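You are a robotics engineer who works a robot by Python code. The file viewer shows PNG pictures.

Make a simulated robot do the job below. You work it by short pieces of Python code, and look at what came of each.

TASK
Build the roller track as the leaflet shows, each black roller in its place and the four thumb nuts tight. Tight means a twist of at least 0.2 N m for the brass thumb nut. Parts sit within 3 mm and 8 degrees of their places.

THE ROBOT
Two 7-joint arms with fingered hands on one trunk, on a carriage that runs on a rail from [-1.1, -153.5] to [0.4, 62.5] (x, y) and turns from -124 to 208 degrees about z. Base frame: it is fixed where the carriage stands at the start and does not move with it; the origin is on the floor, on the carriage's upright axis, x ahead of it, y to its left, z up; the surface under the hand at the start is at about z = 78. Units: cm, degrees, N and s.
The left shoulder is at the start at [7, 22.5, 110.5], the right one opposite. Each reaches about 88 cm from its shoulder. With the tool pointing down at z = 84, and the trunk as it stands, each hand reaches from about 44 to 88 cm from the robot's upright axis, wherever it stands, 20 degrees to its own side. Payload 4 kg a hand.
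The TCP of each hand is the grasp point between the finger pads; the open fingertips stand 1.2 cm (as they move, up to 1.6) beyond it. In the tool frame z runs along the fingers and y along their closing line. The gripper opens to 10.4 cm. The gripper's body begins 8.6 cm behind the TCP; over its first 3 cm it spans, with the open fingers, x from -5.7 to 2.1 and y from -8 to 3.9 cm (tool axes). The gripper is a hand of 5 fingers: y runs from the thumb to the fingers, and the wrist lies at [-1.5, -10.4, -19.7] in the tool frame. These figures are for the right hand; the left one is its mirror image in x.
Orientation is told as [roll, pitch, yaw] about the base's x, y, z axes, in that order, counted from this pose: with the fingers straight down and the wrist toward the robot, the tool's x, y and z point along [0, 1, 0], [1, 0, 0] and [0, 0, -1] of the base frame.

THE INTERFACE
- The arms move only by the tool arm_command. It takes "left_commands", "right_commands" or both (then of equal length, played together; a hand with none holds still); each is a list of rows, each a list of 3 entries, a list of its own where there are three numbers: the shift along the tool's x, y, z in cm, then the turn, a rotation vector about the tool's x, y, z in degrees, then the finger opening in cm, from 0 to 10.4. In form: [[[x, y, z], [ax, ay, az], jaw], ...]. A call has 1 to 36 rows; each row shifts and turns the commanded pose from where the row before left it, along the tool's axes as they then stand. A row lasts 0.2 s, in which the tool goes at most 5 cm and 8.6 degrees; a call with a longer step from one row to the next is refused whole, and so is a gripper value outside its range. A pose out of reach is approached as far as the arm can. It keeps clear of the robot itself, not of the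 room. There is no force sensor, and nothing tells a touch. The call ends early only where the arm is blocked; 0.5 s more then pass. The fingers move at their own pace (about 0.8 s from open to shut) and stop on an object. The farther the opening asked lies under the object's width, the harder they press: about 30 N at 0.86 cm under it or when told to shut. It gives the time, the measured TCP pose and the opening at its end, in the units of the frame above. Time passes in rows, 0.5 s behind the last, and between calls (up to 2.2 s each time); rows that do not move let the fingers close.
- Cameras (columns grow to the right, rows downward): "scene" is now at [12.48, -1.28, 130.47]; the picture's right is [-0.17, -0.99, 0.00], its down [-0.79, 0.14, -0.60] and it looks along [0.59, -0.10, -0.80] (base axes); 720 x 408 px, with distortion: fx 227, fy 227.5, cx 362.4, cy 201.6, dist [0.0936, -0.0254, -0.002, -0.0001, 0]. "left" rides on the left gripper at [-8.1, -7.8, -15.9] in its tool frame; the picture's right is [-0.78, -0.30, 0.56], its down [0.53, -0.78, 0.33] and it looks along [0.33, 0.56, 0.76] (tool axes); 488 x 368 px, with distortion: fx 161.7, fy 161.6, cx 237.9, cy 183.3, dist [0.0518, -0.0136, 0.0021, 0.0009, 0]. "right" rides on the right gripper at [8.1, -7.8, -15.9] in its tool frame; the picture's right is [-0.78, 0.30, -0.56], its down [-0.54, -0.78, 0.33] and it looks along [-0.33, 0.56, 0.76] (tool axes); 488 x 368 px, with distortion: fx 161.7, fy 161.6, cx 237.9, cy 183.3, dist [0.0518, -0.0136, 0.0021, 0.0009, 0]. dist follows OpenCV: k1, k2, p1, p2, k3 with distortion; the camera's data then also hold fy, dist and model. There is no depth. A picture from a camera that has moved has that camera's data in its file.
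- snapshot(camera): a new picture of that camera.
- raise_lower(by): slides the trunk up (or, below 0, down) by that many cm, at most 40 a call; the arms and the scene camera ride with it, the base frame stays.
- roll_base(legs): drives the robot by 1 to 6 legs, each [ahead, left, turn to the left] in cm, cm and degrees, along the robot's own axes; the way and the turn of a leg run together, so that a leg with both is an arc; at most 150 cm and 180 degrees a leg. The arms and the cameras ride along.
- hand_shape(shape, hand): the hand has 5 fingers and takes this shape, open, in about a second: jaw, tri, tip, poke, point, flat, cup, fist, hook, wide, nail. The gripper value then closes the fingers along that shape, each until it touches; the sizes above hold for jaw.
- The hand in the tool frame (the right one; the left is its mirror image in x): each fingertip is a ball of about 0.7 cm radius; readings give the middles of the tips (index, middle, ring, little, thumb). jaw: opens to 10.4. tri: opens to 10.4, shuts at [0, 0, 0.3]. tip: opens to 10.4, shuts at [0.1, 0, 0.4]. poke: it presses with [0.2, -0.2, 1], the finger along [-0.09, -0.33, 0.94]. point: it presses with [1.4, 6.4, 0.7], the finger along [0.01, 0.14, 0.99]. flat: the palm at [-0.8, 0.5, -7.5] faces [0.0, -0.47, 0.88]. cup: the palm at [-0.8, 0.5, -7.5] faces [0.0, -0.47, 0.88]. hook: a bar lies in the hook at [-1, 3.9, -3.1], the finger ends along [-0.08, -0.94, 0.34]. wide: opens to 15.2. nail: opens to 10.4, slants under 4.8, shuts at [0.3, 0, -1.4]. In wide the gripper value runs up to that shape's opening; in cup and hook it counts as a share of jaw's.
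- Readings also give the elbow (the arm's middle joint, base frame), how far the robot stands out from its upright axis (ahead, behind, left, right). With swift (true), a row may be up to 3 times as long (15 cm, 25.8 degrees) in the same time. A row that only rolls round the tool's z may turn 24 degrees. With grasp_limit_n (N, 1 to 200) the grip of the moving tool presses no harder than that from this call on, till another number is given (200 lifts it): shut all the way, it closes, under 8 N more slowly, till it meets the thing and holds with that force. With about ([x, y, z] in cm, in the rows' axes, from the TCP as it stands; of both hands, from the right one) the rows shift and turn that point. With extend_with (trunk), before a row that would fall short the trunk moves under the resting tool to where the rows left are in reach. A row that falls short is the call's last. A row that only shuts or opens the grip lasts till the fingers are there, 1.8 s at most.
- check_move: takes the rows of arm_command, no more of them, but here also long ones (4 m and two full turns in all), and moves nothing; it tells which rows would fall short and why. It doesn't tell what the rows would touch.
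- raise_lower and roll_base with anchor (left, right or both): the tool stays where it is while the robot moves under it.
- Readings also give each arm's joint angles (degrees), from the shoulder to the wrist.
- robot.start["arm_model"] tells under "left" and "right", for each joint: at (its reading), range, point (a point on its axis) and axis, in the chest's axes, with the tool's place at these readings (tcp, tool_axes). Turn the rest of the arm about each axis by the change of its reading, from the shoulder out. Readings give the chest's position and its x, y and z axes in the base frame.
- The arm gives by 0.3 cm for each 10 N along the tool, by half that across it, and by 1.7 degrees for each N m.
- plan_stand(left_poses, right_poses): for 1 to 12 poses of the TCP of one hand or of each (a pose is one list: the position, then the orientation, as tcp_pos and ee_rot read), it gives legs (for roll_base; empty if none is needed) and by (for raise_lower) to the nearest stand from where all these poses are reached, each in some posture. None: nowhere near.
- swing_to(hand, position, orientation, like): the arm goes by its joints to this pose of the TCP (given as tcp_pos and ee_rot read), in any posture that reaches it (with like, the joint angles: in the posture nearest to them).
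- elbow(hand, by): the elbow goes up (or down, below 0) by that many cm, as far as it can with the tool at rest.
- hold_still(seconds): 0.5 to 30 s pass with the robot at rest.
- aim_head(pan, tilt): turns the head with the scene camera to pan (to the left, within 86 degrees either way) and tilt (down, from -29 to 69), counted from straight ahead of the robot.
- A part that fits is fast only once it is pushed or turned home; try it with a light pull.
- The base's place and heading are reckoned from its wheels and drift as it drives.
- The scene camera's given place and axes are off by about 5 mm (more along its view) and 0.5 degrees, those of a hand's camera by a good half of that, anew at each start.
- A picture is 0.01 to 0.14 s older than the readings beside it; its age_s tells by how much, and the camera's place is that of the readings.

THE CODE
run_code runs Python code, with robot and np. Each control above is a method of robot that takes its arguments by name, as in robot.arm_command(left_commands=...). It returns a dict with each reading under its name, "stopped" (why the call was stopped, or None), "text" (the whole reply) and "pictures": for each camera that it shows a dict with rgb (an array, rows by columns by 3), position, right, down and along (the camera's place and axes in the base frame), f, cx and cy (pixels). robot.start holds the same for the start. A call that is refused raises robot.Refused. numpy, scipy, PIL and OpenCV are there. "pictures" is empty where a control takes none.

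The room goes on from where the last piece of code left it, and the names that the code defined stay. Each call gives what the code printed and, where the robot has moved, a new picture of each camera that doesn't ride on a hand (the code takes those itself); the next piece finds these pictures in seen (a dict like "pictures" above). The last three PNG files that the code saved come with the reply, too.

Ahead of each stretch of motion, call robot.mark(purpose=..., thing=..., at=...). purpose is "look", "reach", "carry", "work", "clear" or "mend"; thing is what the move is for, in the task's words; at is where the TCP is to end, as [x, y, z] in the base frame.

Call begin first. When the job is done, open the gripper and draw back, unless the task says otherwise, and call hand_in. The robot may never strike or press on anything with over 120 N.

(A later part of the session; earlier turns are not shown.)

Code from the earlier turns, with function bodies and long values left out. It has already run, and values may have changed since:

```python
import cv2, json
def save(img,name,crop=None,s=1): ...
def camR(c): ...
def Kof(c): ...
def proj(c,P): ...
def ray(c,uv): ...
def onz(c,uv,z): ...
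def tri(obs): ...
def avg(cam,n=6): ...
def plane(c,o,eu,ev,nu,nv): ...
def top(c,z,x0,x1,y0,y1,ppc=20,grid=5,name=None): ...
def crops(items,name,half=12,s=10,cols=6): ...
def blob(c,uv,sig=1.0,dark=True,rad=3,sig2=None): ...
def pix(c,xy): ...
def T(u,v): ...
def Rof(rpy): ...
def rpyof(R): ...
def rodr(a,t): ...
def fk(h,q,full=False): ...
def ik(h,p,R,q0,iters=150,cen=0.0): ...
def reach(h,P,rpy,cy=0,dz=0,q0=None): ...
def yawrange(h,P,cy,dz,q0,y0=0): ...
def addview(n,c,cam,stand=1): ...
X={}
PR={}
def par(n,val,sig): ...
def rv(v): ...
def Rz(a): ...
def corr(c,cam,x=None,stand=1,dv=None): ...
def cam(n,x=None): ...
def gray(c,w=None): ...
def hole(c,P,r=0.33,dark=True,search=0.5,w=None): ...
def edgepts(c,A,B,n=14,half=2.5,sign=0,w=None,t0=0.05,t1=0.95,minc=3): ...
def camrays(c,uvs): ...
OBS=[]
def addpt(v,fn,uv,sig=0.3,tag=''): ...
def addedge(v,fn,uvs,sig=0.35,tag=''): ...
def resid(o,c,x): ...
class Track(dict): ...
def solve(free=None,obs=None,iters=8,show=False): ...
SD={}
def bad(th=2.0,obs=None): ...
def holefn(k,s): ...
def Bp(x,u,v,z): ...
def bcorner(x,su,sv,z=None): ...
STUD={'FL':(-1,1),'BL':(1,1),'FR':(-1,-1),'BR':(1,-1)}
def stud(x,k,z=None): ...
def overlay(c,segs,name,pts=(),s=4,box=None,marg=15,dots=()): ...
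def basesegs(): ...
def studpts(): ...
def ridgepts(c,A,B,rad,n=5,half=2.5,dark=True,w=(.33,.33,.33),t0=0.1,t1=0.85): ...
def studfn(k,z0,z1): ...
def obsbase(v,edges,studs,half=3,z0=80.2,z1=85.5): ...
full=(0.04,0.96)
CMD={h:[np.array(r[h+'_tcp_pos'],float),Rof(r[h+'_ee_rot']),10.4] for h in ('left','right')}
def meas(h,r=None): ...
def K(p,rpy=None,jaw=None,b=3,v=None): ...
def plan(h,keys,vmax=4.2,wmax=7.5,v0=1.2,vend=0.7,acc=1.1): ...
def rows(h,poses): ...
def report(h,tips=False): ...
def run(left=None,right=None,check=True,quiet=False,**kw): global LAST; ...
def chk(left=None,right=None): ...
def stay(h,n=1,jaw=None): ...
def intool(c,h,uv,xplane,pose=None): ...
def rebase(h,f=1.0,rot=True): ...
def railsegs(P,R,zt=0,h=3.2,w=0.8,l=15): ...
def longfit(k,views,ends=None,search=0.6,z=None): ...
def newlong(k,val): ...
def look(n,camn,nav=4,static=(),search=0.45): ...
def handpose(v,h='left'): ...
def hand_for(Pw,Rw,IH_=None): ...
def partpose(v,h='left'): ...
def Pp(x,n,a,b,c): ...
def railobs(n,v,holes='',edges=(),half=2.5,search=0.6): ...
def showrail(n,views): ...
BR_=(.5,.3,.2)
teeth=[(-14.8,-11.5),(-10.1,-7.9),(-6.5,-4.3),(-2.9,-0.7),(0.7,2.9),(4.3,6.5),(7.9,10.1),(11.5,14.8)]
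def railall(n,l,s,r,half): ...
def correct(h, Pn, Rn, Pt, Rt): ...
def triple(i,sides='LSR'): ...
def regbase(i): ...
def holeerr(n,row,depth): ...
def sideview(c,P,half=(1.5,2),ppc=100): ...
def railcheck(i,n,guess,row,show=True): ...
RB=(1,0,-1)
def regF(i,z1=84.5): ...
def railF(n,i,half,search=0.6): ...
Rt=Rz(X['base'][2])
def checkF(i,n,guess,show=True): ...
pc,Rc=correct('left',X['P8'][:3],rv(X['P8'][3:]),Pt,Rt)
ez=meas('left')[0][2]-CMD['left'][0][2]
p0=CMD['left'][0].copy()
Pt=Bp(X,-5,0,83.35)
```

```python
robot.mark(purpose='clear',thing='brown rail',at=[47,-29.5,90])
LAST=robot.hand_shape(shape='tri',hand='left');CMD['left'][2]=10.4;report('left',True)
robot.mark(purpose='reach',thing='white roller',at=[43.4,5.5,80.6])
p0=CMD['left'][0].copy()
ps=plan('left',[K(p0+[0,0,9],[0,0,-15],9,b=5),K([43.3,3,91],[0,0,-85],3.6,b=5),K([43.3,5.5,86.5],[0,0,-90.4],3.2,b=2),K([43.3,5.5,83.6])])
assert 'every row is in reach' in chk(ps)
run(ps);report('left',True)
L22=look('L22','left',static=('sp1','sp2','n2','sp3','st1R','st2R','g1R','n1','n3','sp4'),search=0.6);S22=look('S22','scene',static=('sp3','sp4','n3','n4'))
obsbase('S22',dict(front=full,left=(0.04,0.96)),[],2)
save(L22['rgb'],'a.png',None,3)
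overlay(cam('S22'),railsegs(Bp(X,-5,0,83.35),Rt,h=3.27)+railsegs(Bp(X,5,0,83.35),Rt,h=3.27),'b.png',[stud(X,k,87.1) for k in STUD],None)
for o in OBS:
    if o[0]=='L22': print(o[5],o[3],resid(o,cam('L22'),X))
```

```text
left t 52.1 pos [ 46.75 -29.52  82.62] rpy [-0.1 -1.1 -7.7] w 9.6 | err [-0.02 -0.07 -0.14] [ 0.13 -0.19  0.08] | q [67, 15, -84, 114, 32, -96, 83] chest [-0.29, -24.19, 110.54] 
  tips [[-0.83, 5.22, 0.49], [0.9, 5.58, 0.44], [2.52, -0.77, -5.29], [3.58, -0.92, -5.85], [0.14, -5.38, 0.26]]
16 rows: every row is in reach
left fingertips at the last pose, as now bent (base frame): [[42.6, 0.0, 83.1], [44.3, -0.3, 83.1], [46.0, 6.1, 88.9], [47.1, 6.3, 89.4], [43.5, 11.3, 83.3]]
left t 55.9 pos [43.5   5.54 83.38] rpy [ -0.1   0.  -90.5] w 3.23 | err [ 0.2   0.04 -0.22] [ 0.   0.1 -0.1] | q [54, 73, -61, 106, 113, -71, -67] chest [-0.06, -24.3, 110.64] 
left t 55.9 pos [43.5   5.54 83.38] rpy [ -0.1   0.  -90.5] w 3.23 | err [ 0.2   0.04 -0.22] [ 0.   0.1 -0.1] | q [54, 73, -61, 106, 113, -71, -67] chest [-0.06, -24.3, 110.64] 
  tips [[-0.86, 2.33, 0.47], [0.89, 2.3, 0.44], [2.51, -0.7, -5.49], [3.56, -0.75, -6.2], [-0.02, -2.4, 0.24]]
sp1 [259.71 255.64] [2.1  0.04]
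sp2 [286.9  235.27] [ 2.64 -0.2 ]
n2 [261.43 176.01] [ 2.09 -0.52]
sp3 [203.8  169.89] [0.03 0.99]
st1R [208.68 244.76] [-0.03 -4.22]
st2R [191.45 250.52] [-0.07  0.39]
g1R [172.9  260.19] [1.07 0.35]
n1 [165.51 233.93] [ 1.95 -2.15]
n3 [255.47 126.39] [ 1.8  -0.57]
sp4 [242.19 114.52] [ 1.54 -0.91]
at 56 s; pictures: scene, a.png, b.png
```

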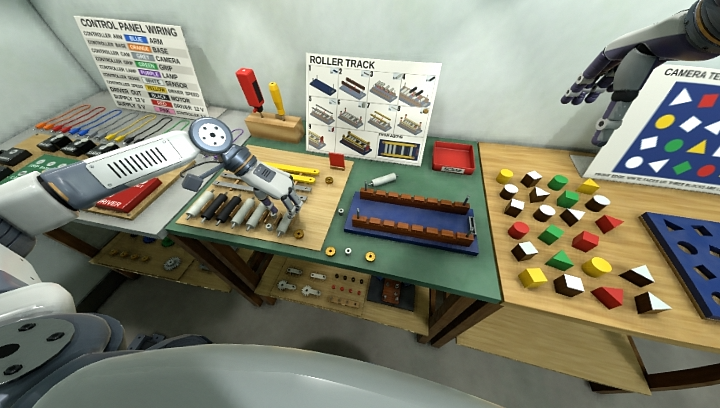

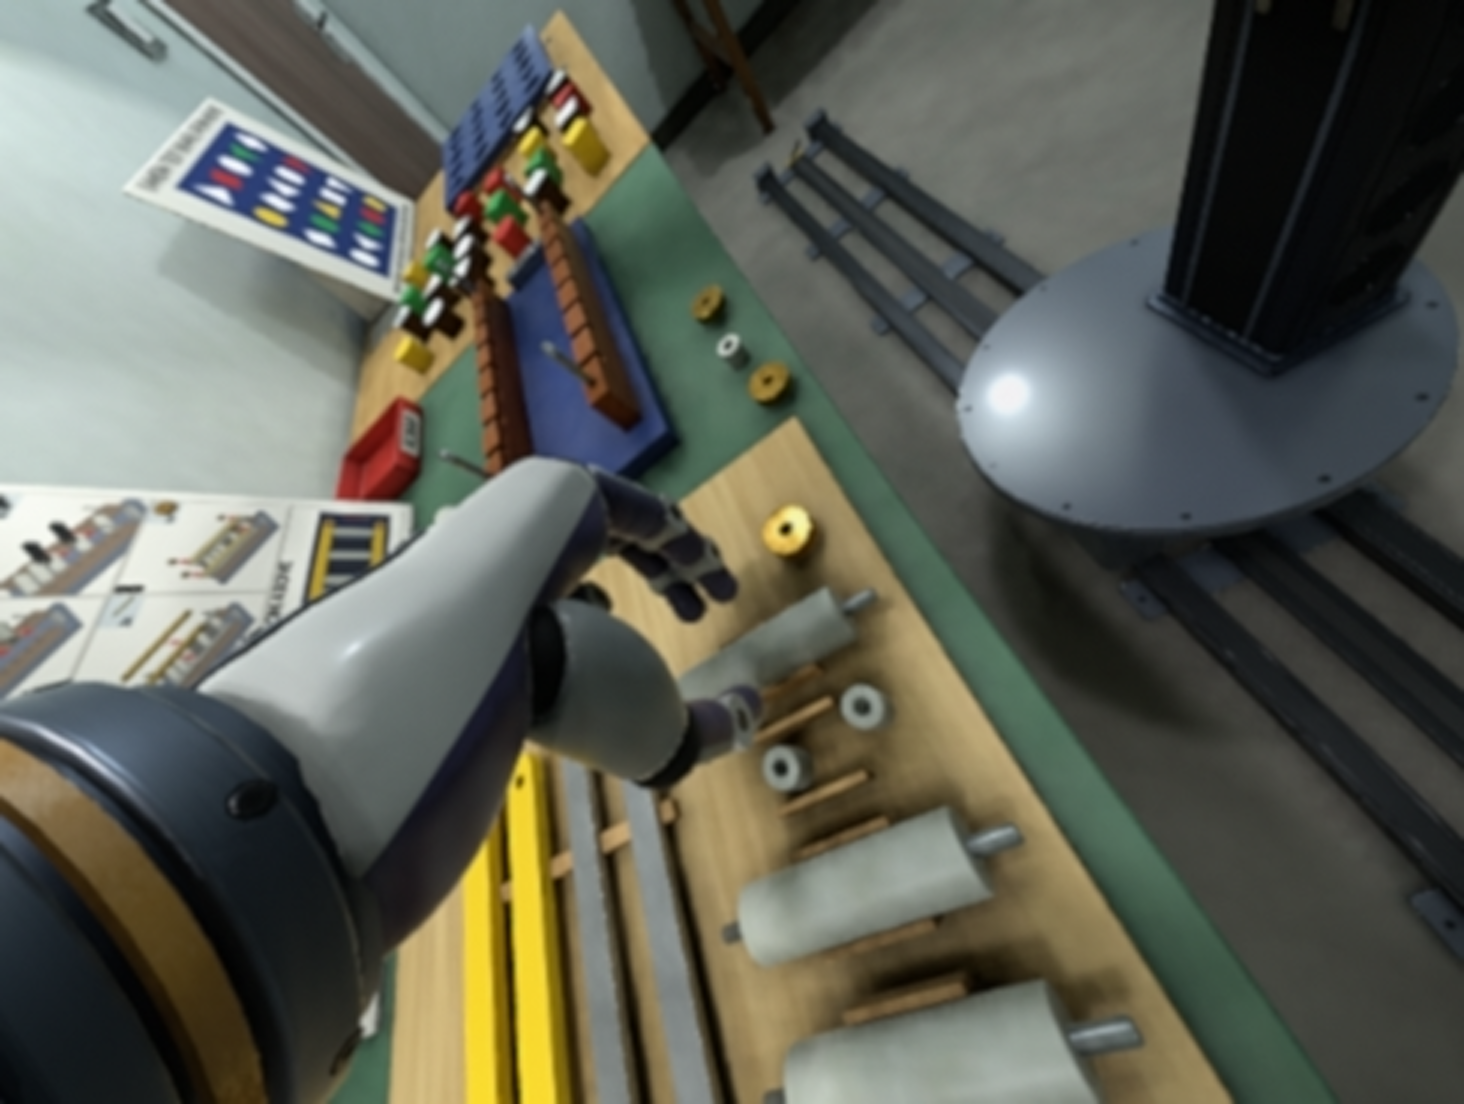

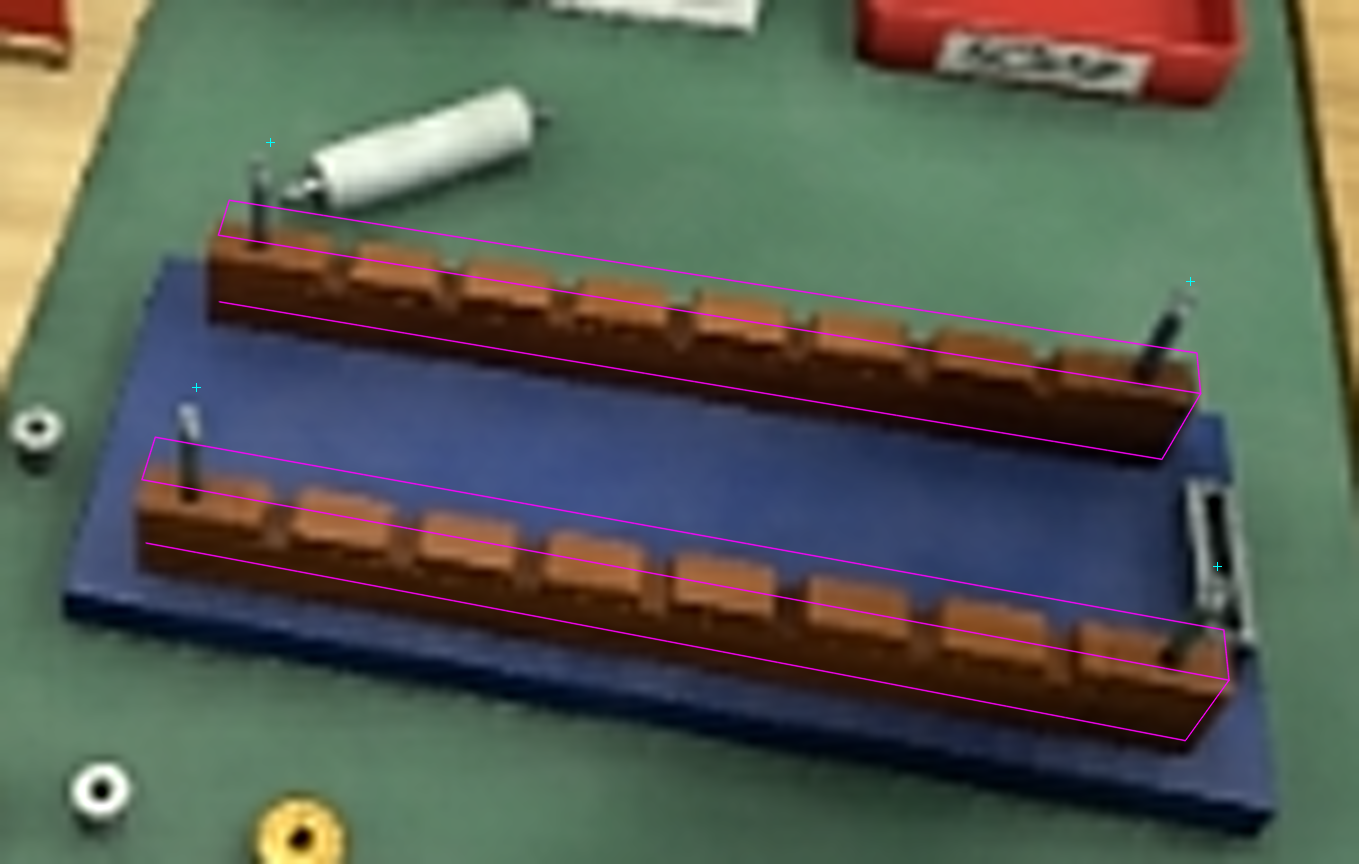

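```python
class Alias:
    def __init__(s,x,m): s.x=x;s.m=m
    def __getitem__(s,k): return s.x[s.m.get(k,k)]
NB=[0]
def newbase(guess,keepviews=()):
    nm='base_%d'%NB[0];NB[0]+=1
    X[nm]=X['base'].copy();PR[nm]=PR['base']
    for i,o in enumerate(OBS):
        if o[5].startswith('B_') and o[0] not in keepviews:
            OBS[i]=(o[0],o[1],(lambda f:lambda x:f(Alias(x,{'base':nm})))(o[2]),o[3],o[4],'old'+o[5])
    par('base',guess,[2,2,3])
OBS[:]=[o for o in OBS if not(o[0]=='L22' and o[5] in('sp3','st1R','st2R','n1')) and not(o[0]=='S22' and o[5].startswith('B_'))]
solve();bad()
for k in ('m_left','m_scene','z_r','z_b','z_st','base','v_L22'): print(k,X[k],SD[k])
newbase(X['base']+[-0.85,0,1.3])
R22=look('R22','right')
for v,nm in (('S22','a'),('R22','b'),('L22','c')): overlay(cam(v),railsegs(Bp(X,-5,0,83.35),Rz(X['base'][2]),h=3.27)+railsegs(Bp(X,5,0,83.35),Rz(X['base'][2]),h=3.27)+basesegs(),nm+'.png',[stud(X,k,87.1) for k in STUD],None)
```

```text
rms 0.52 n 663
S11 B_back [-0.  -0.4 -0.5 -0.6 -0.7 -0.7  1.5 -1. ]
R18 B_back [1.3]
m_left [ 0.13 -0.11  0.32 -0.07  0.05 -0.13] [0.07 0.07 0.06 0.08 0.08 0.07]
m_scene [ 0.4   0.02 -0.88 -0.26 -0.22 -0.03] [0.1  0.16 0.09 0.13 0.07 0.07]
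z_r [82.1] [0.05]
z_b [80.03] [0.07]
z_st [79.89] [0.06]
base [ 51.78 -27.9   -0.4 ] [0.06 0.06 0.06]
v_L22 [-0.02  0.01  0.01  0.01  0.   -0.01] [0.06 0.06 0.05 0.08 0.07 0.07]
at 56 s; pictures: a.png, b.png, c.png
```

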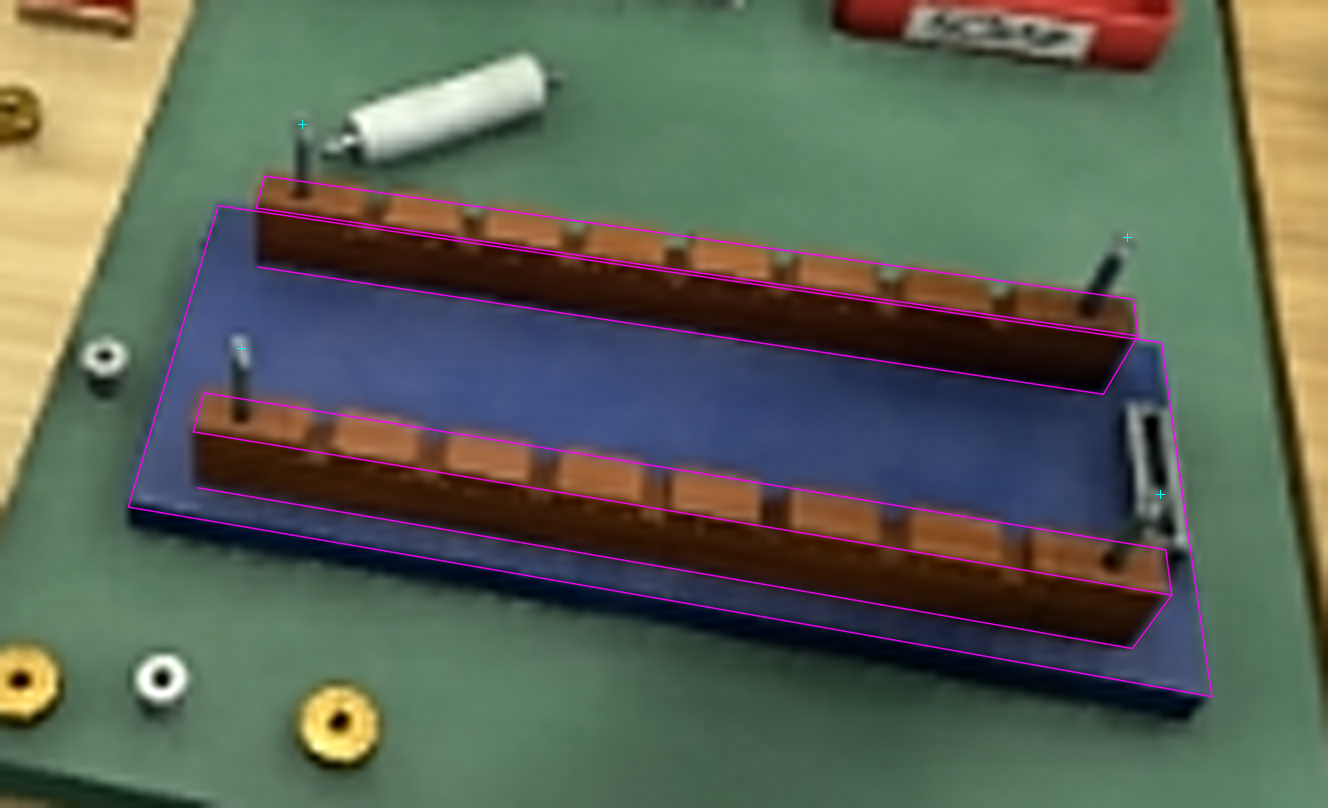

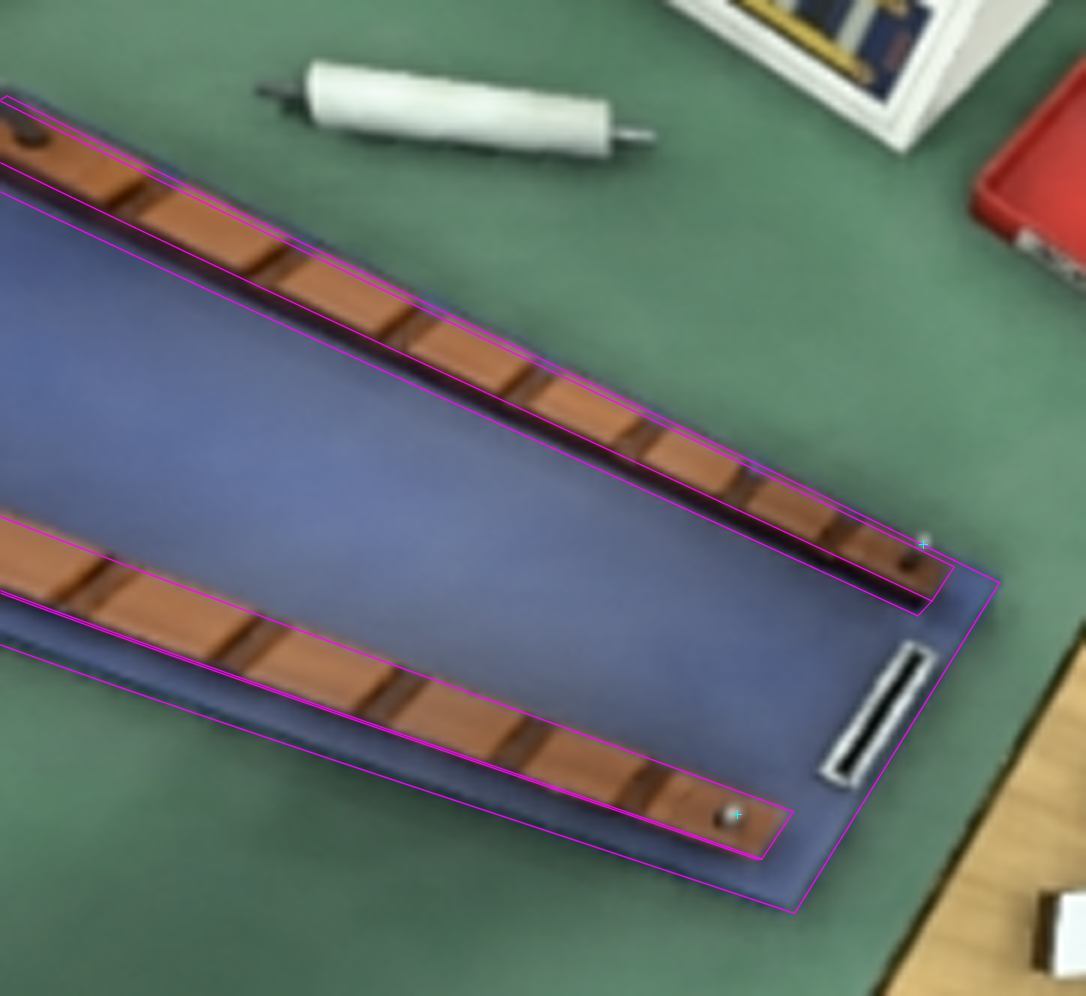

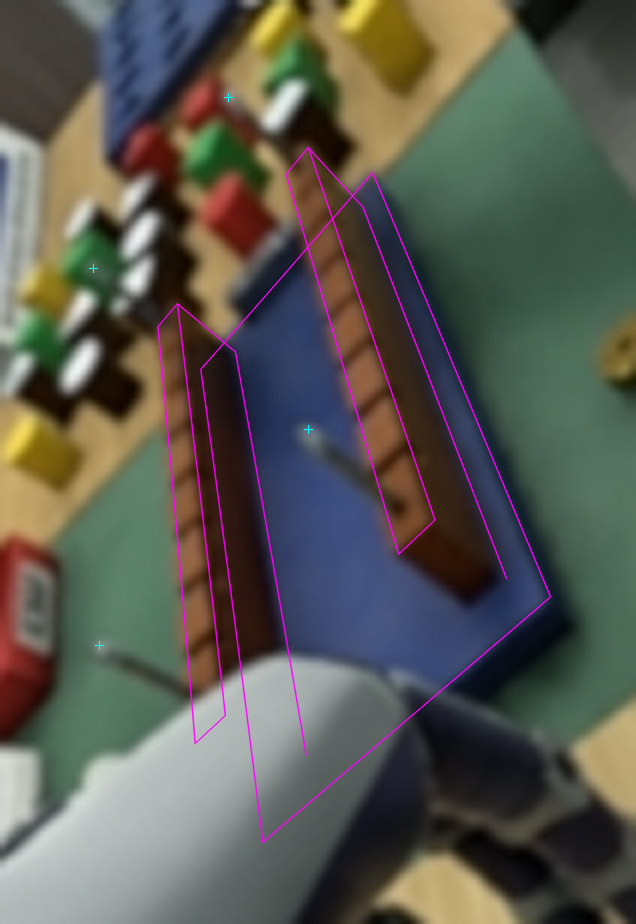

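```python
par('z_rt',83.35,0.3);par('pitch',3.6,0.05);par('roff',np.zeros(4),0.05)
def Rp(x,row,a,b,dz=0):
    i=0 if row<0 else 2
    return Bp(x,row*x['W'][0]/2+a+x['roff'][i],b+x['roff'][i+1],x['z_rt'][0]+dz)
def bandpt(c,A,B,side,half=2.0,w=(1,0,0),dark=True):
    g=gray(c,w);P=np.linspace(A,B,9);uv=proj(c,P);d=uv[-1]-uv[0];d/=np.linalg.norm(d);nn=np.array([-d[1],d[0]]);H,W=g.shape
    rp=max(abs((proj(c,P[4]+side)-uv[4])@nn),0.9);ss=np.arange(-half-rp-2,half+rp+2.001,0.1)
    if uv.min()<half+rp+2 or uv[:,0].max()>W-half-rp-3 or uv[:,1].max()>H-half-rp-3: return np.zeros((0,2))
    G=(uv[:,None,:]+ss[None,:,None]*nn).astype(np.float32)
    pr=cv2.remap(g,G[...,0],G[...,1],cv2.INTER_CUBIC).mean(0).astype(np.float64)
    gr=np.gradient(cv2.GaussianBlur(pr.reshape(1,-1),(0,0),5).ravel())*(1 if dark else -1)
    k=int(round(rp*10));sc=np.full(len(ss),-1e9);sc[k:-k]=gr[2*k:]-gr[:-2*k];sc[np.abs(ss)>half]=-1e9;i=np.argmax(sc)
    if abs(ss[i])>half-0.15 or sc[i]<0.8: return np.zeros((0,2))
    return (uv[4]+ss[i]*nn)[None]
def slotobs(v,row,ks,half=2.0,sig=0.35):
    c=cam(v)
    for k in ks:
        fn=(lambda k:lambda x:(Rp(x,row,-0.5,(4-k)*x['pitch'][0]),Rp(x,row,0.5,(4-k)*x['pitch'][0])))(k)
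        addedge(v,fn,bandpt(c,*fn(X),Rz(X['base'][2])@[0,0.42,0],half),sig,'B_slot%d_%d'%(row,k))
def toothobs(v,row,su,idx,w=(1,0,-0.5),half=2.0,dz=0):
    c=cam(v)
    for i in idx:
        a,b=teeth[i]
        if i==0: a=-12.9
        if i==7: b=12.9
        fn=(lambda a,b:lambda x:(Rp(x,row,su*0.8,a,dz),Rp(x,row,su*0.8,b,dz)))(a,b)
        addedge(v,fn,edgepts(c,*fn(X),n=1,half=half,w=w,t0=0,t1=1),0.4,'B_tooth%d_%d_%d'%(row,su,i))
def studobs(v,ks,z0=84.0,z1=85.8,half=2.0):
    for k in ks: addedge(v,studfn(k,z0,z1),ridgepts(cam(v),stud(X,k,z0),stud(X,k,z1),0.25,n=2,half=half),0.3,'B_'+k)
def tracksegs(): return railsegs(Rp(X,-1,0,0),Rz(X['base'][2]),h=3.27)+railsegs(Rp(X,1,0,0),Rz(X['base'][2]),h=3.27)+basesegs()
def slotpts(): return [Rp(X,r_,0,(4-k)*X['pitch'][0]) for r_ in (-1,1) for k in range(1,8)]
def dotsof(v,pre=''): return [d for o in OBS if o[0]==v and o[5].startswith(pre) for d in (o[3][0] if o[1]=='e' else [o[3]])]
X['base']=X['base']+[0,0.35,0]
for half in (2.5,1.6):
    obsbase('S22',dict(front=full,left=full),[],half);studobs('S22',['FL','BL','BR'],half=half)
    obsbase('R22',dict(front=(0.4,0.96),right=(0.02,0.25)),[],half);obsbase('L22',dict(front=(0.04,0.6),left=(0.04,0.3)),[],half);studobs('L22',['FL','BL'],half=half)
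    for row in (-1,1):
        slotobs('S22',row,range(1,8),half);slotobs('R22',row,range(1,8),half)
        toothobs('S22',row,-1,range(1,7),half=half);toothobs('S22',row,1,range(1,7),half=half)
        toothobs('R22',row,1,range(1,7),half=half);toothobs('R22',row,-1,range(1,7),half=half)
        toothobs('L22',row,1,range(4,7),half=half)
    solve()
bad(2)
for k in ('base','z_rt','pitch','roff','W','m_right'): print(k,X[k],SD[k])
for v,nm in (('S22','a'),('R22','b')): overlay(cam(v),tracksegs(),nm+'.png',slotpts(),None,dots=dotsof(v,'B_'))
top(cam('L22'),80.0,36,52,-2,22,55,1,'c.png');
```

```text
rms 0.51 n 788
rms 0.5 n 788
S11 oldB_back [-0.1 -0.5 -0.6 -0.6 -0.8 -0.7  1.5 -1. ]
R18 oldB_back [1.2]
base [ 50.96 -27.81   0.59] [0.07 0.07 0.12]
z_rt [83.57] [0.08]
pitch [3.58] [0.01]
roff [-0.08 -0.01 -0.04 -0.  ] [0.03 0.03 0.03 0.03]
W [9.98] [0.03]
m_right [ 0.24 -0.12 -0.11 -0.24  0.25 -0.2 ] [0.14 0.15 0.13 0.14 0.18 0.12]
at 56 s; pictures: a.png, b.png, c.png
```

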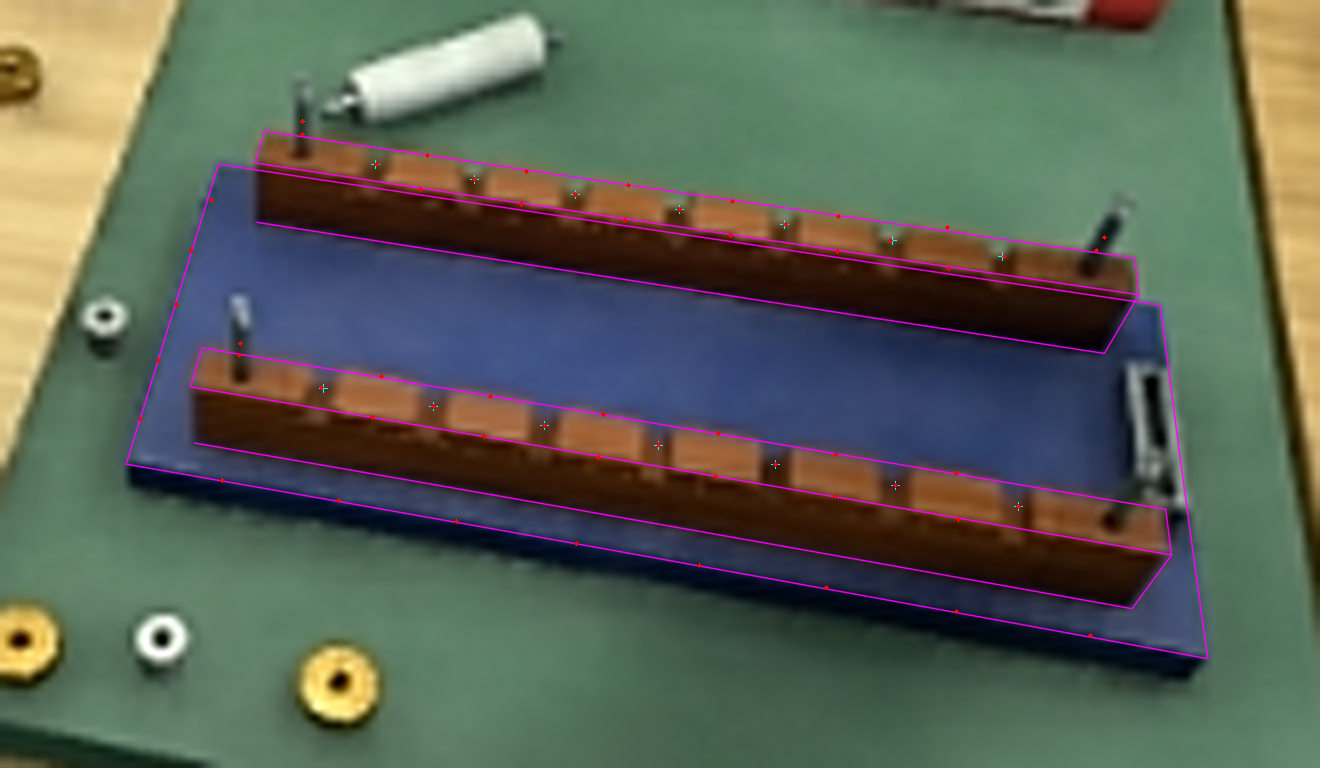

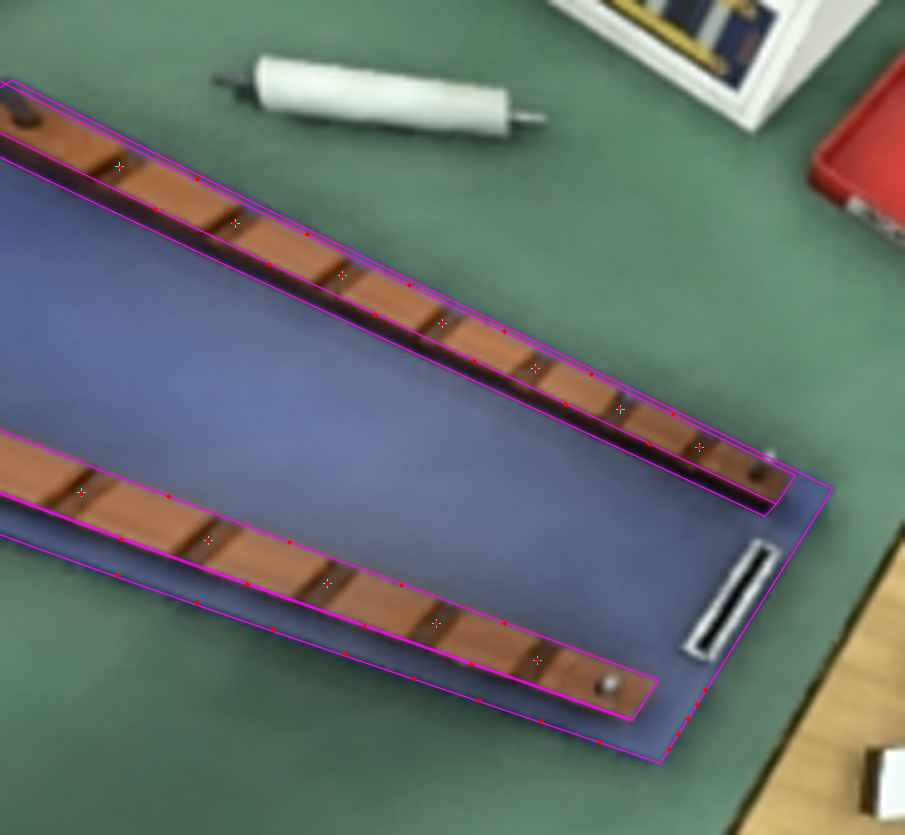

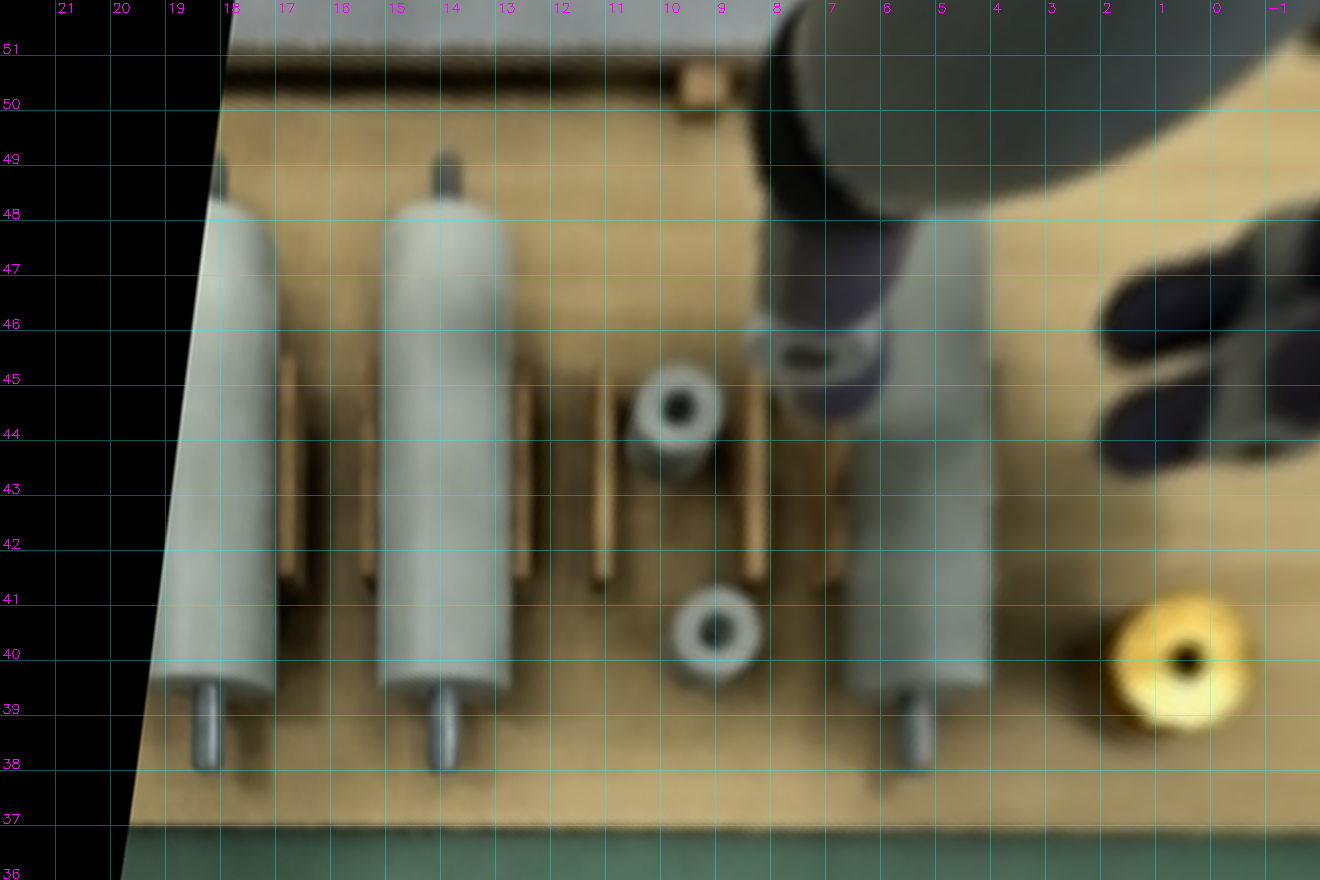

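```python
par('rr',1.2,0.1);par('rl',4.0,0.15);par('ra',5.5,0.2)
def Rax(x,n):
    q=x[n];a,e=np.radians(q[3]),np.radians(q[4]);return q[:3],np.array([np.cos(a)*np.cos(e),np.sin(a)*np.cos(e),np.sin(e)])
def silfn(n,cp,sg,t0,t1,rad=None):
    def fn(x):
        P,d=Rax(x,n);r_=x['rr'][0] if rad is None else rad
        w=cp-P;w=w-d*(w@d);D=np.linalg.norm(w);w=w/D;s=np.cross(d,w)
        o=r_*(w*r_/D+sg*s*np.sqrt(1-(r_/D)**2));return P+d*t0+o,P+d*t1+o
    return fn
def rimfn(n,cp,end,far=False):
    def fn(x):
        P,d=Rax(x,n);w=cp-P;w=w-d*(w@d);w/=np.linalg.norm(w);s=np.cross(d,w);c0=P+d*end*x['rl'][0]+w*x['rr'][0]*0.985*(-1 if far else 1)
        return c0-s*0.35,c0+s*0.35
    return fn
def tipfn(n,cp,end):
    def fn(x):
        P,d=Rax(x,n);w=cp-P;w=w-d*(w@d);w/=np.linalg.norm(w);s=np.cross(d,w);c0=P+d*end*x['ra'][0]
        if (cp-c0)@d*end>0: c0=c0-w*0.25
        else: c0=c0+w*0.25
        return c0-s*0.15,c0+s*0.15
    return fn
def rollobs(n,v,sil=(),rim=(),axle=(),half=2.5,w=None,clear=True):
    if clear: OBS[:]=[o for o in OBS if not(o[0]==v and o[5].startswith(n+'_'))]
    c=cam(v);cp=c['position']
    for sg,t0,t1 in sil:
        fn=silfn(n,cp,sg,t0,t1);addedge(v,fn,edgepts(c,*fn(X),n=max(1,int(round(abs(t1-t0)/1.3))),half=half,w=w,t0=0,t1=1),0.4,n+'_s%d'%sg)
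    for e in rim:
        fn=rimfn(n,cp,e);addedge(v,fn,edgepts(c,*fn(X),n=1,half=half,t0=0,t1=1,w=(.33,.33,.33)),0.3,n+'_rim%d'%e)
    for e in axle:
        for sg in (1,-1):
            fn=silfn(n,cp,sg,e*4.6,e*5.3,0.29);addedge(v,fn,edgepts(c,*fn(X),n=1,half=min(half,1.5),w=w,t0=0,t1=1),0.4,n+'_ax%d'%sg)
def rollsegs(n,c):
    cp=c['position'];P,d=Rax(X,n);w=cp-P;w=w-d*(w@d);w/=np.linalg.norm(w);s=np.cross(d,w);out=[silfn(n,cp,sg,-X['rl'][0],X['rl'][0])(X) for sg in (1,-1)]
    for e in (1,-1):
        pts=[P+d*e*X['rl'][0]+X['rr'][0]*(w*np.cos(a)+s*np.sin(a)) for a in np.linspace(-np.pi/2,np.pi/2,7)]
        out+=list(zip(pts[:-1],pts[1:]))+[(P+d*e*X['rl'][0],P+d*e*X['ra'][0])]
    return out
WB=(-0.7,0,1)
RY=dict(wA=5.3,wB=13.93,wC=18.2,bA=22.45,bB=26.7,wD=31.0)
for n,y in RY.items(): par(n,[43.55,y,80.0,-0.5,0],[1,1,0.5,1,0.05])
both=lambda a,b:[(1,a,b),(-1,a,b)]
for half in (2.5,1.5):
    for n in RY:
        w=WB if n[0]=='w' else (.33,.33,.33)
        for v in ('L0','S0','S1'): rollobs(n,v,both(-3.3,-2.2)+both(2.2,3.3),[-1] if (n[0]=='w' and v!='L0') else [],half=min(half,1.5),w=w)
    rollobs('wA','L22',both(-3.7,-2.2),[-1],half=half,w=WB);rollobs('wB','L22',both(-3.7,-2.2)+both(2.2,3.6),[-1,1],half=half,w=WB);rollobs('wC','L22',[(1,-3.7,-2.2)],[-1],half=half,w=WB)
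    solve(free=list(RY)+['rr','rl'],obs=[o for o in OBS if o[5][:2] in RY])
for n in list(RY)+['rr','rl']: print(n,X[n],SD[n])
c=cam('L22');overlay(c,sum([rollsegs(n,c) for n in ('wA','wB','wC')],[]),'a.png',s=None,dots=dotsof('L22','w'))
c=cam('S1');overlay(c,sum([rollsegs(n,c) for n in RY],[]),'b.png',s=None,marg=5);
```

```text
rms 0.47 n 90
rms 0.51 n 90
wA [43.4   5.31 80.   -0.63  0.  ] [0.05 0.02 0.07 0.44 0.05]
wB [43.5  13.9  80.04 -0.46 -0.  ] [0.04 0.02 0.08 0.28 0.05]
wC [43.53 18.17 79.99 -0.32  0.  ] [0.04 0.03 0.09 0.44 0.05]
bA [43.55 22.49 79.98 -0.28  0.  ] [1.   0.05 0.12 0.55 0.05]
bB [43.55 26.79 79.93 -0.03  0.  ] [1.   0.07 0.12 0.56 0.05]
wD [43.68 31.09 79.95 -0.31  0.  ] [0.09 0.08 0.12 0.57 0.05]
rr [1.18] [0.01]
rl [4.06] [0.03]
at 56 s; pictures: a.png, b.png
```

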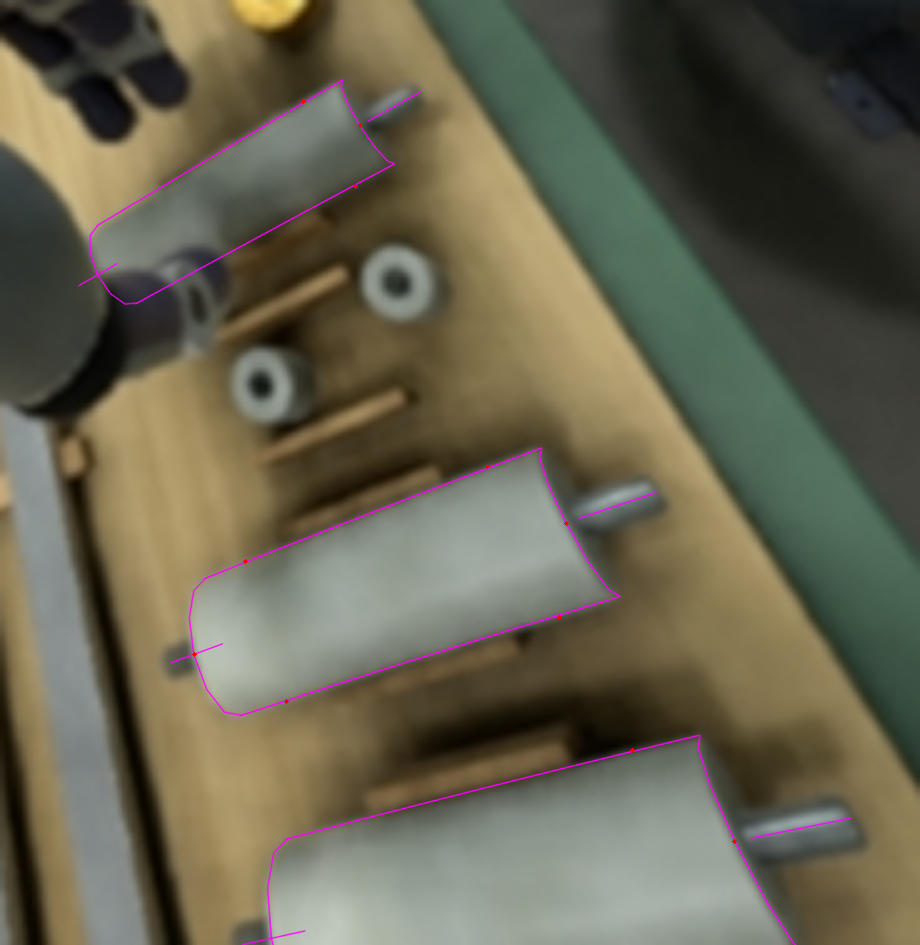

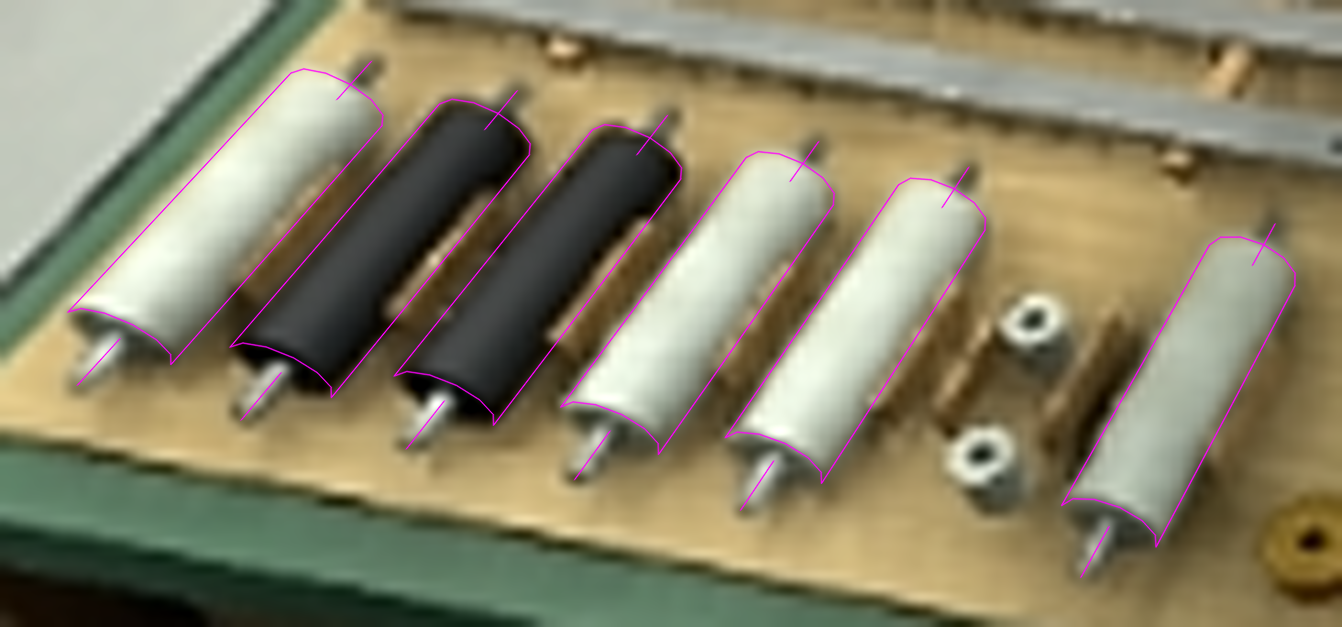

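```python
def err(h): return meas(h)[0]-CMD[h][0]
BIAS={'left':np.array([0.17,-0.03,-0.14]),'right':np.zeros(3)}
def slotpose(k): return (Rp(X,-1,0,(4-k)*X['pitch'][0])+Rp(X,1,0,(4-k)*X['pitch'][0]))/2
def griproller(n,force=15,dz=0.75):
    P=X[n][:3]+[0,0,dz];e=0.5*err('left')+0.5*BIAS['left'];pc=P-e
    run(plan('left',[K(pc+[0,0,1.6],b=0.6),K(pc)],vmax=1.2))
    assert abs(meas('left')[0][2]-P[2])<0.3,'held up'
    run(stay('left',1,0.0),grasp_limit_n=force);report('left',True)
def carryroller(k,thing,dzh=1.6,extra=(0,0,0),dyaw=0,via=None):
    T=slotpose(k)+[0,0,dzh+0.75]+np.array(extra)-BIAS['left'];yaw=-90+X['base'][2]+dyaw
    robot.mark(purpose='carry',thing=thing,at=[round(float(a),1) for a in slotpose(k)+[0,0,0.3]])
    p0=CMD['left'][0].copy();hi=90.5
    ps=plan('left',[K([p0[0],p0[1],hi],b=5,v=2.8),K([T[0],T[1],hi+0.5],[0,0,yaw],b=4.5),K(T)],vmax=4,acc=0.9,v0=0.8)
    assert 'every row is in reach' in chk(ps)
    run(ps);report('left',True)
griproller('wA')
carryroller(7,'white roller into slot 7')
def showroll(n,i,views='LSR'):
    for s,nm in zip(views,'abc'):
        v=s+str(i);c=cam(v);P=X[n][:3]
        overlay(c,rollsegs(n,c),nm+'.png',[p for p in slotpts() if abs(p[1]-P[1])<8],None,marg=12,dots=dotsof(v))
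triple(23)
p,R=handpose('L23');par('Q1',np.r_[p+[0,0.15,-0.75],X['base'][2],0],[.5,.5,.15,5,2]);showroll('Q1',23)
```

```text
left t 56.9 pos [43.31  5.38 80.68] rpy [ -0.1   0.  -90.4] w 3.22 | err [ 0.09  0.07 -0.25] [0.  0.1 0. ] | q [55, 73, -66, 105, 112, -67, -69] chest [-0.18, -24.22, 110.66] 
left t 58.1 pos [43.31  5.35 80.72] rpy [ -0.1   0.  -90.4] w 1.82 | err [ 0.09  0.04 -0.21] [0.  0.1 0. ] | q [55, 73, -65, 105, 112, -67, -69] chest [-0.17, -24.23, 110.66] 
left t 58.1 pos [43.31  5.35 80.72] rpy [ -0.1   0.  -90.4] w 1.82 | err [ 0.09  0.04 -0.21] [0.  0.1 0. ] | q [55, 73, -65, 105, 112, -67, -69] chest [-0.17, -24.23, 110.66] 
  tips [[-0.86, 1.52, 0.38], [0.83, 1.72, 0.38], [2.53, -0.68, -5.62], [3.63, -0.81, -6.29], [-0.01, -1.61, 0.18]]
18 rows: every row is in reach
left fingertips at the last pose, as now bent (base frame): [[50.1, -40.1, 85.5], [51.9, -40.3, 85.5], [53.4, -37.8, 91.6], [54.5, -37.7, 92.3], [50.9, -37.0, 85.7]]
left t 62.2 pos [ 51.08 -38.73  85.95] rpy [  0.1   0.  -89.6] w 0.01 | err [ 0.24 -0.19 -0.11] [ 0.   -0.1  -0.19] | q [74, 8, -76, 81, 85, -64, -22] chest [-0.2, -24.23, 110.49] 
left t 62.2 pos [ 51.08 -38.73  85.95] rpy [  0.1   0.  -89.6] w 0.01 | err [ 0.24 -0.19 -0.11] [ 0.   -0.1  -0.19] | q [74, 8, -76, 81, 85, -64, -22] chest [-0.2, -24.23, 110.49] 
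  tips [[-0.81, 0.44, 0.52], [1.04, 0.31, 0.33], [2.5, -0.41, -6.6], [3.69, -0.55, -7.17], [-0.06, -0.05, 0.15]]
at 62 s; pictures: scene, a.png, b.png, c.png
```

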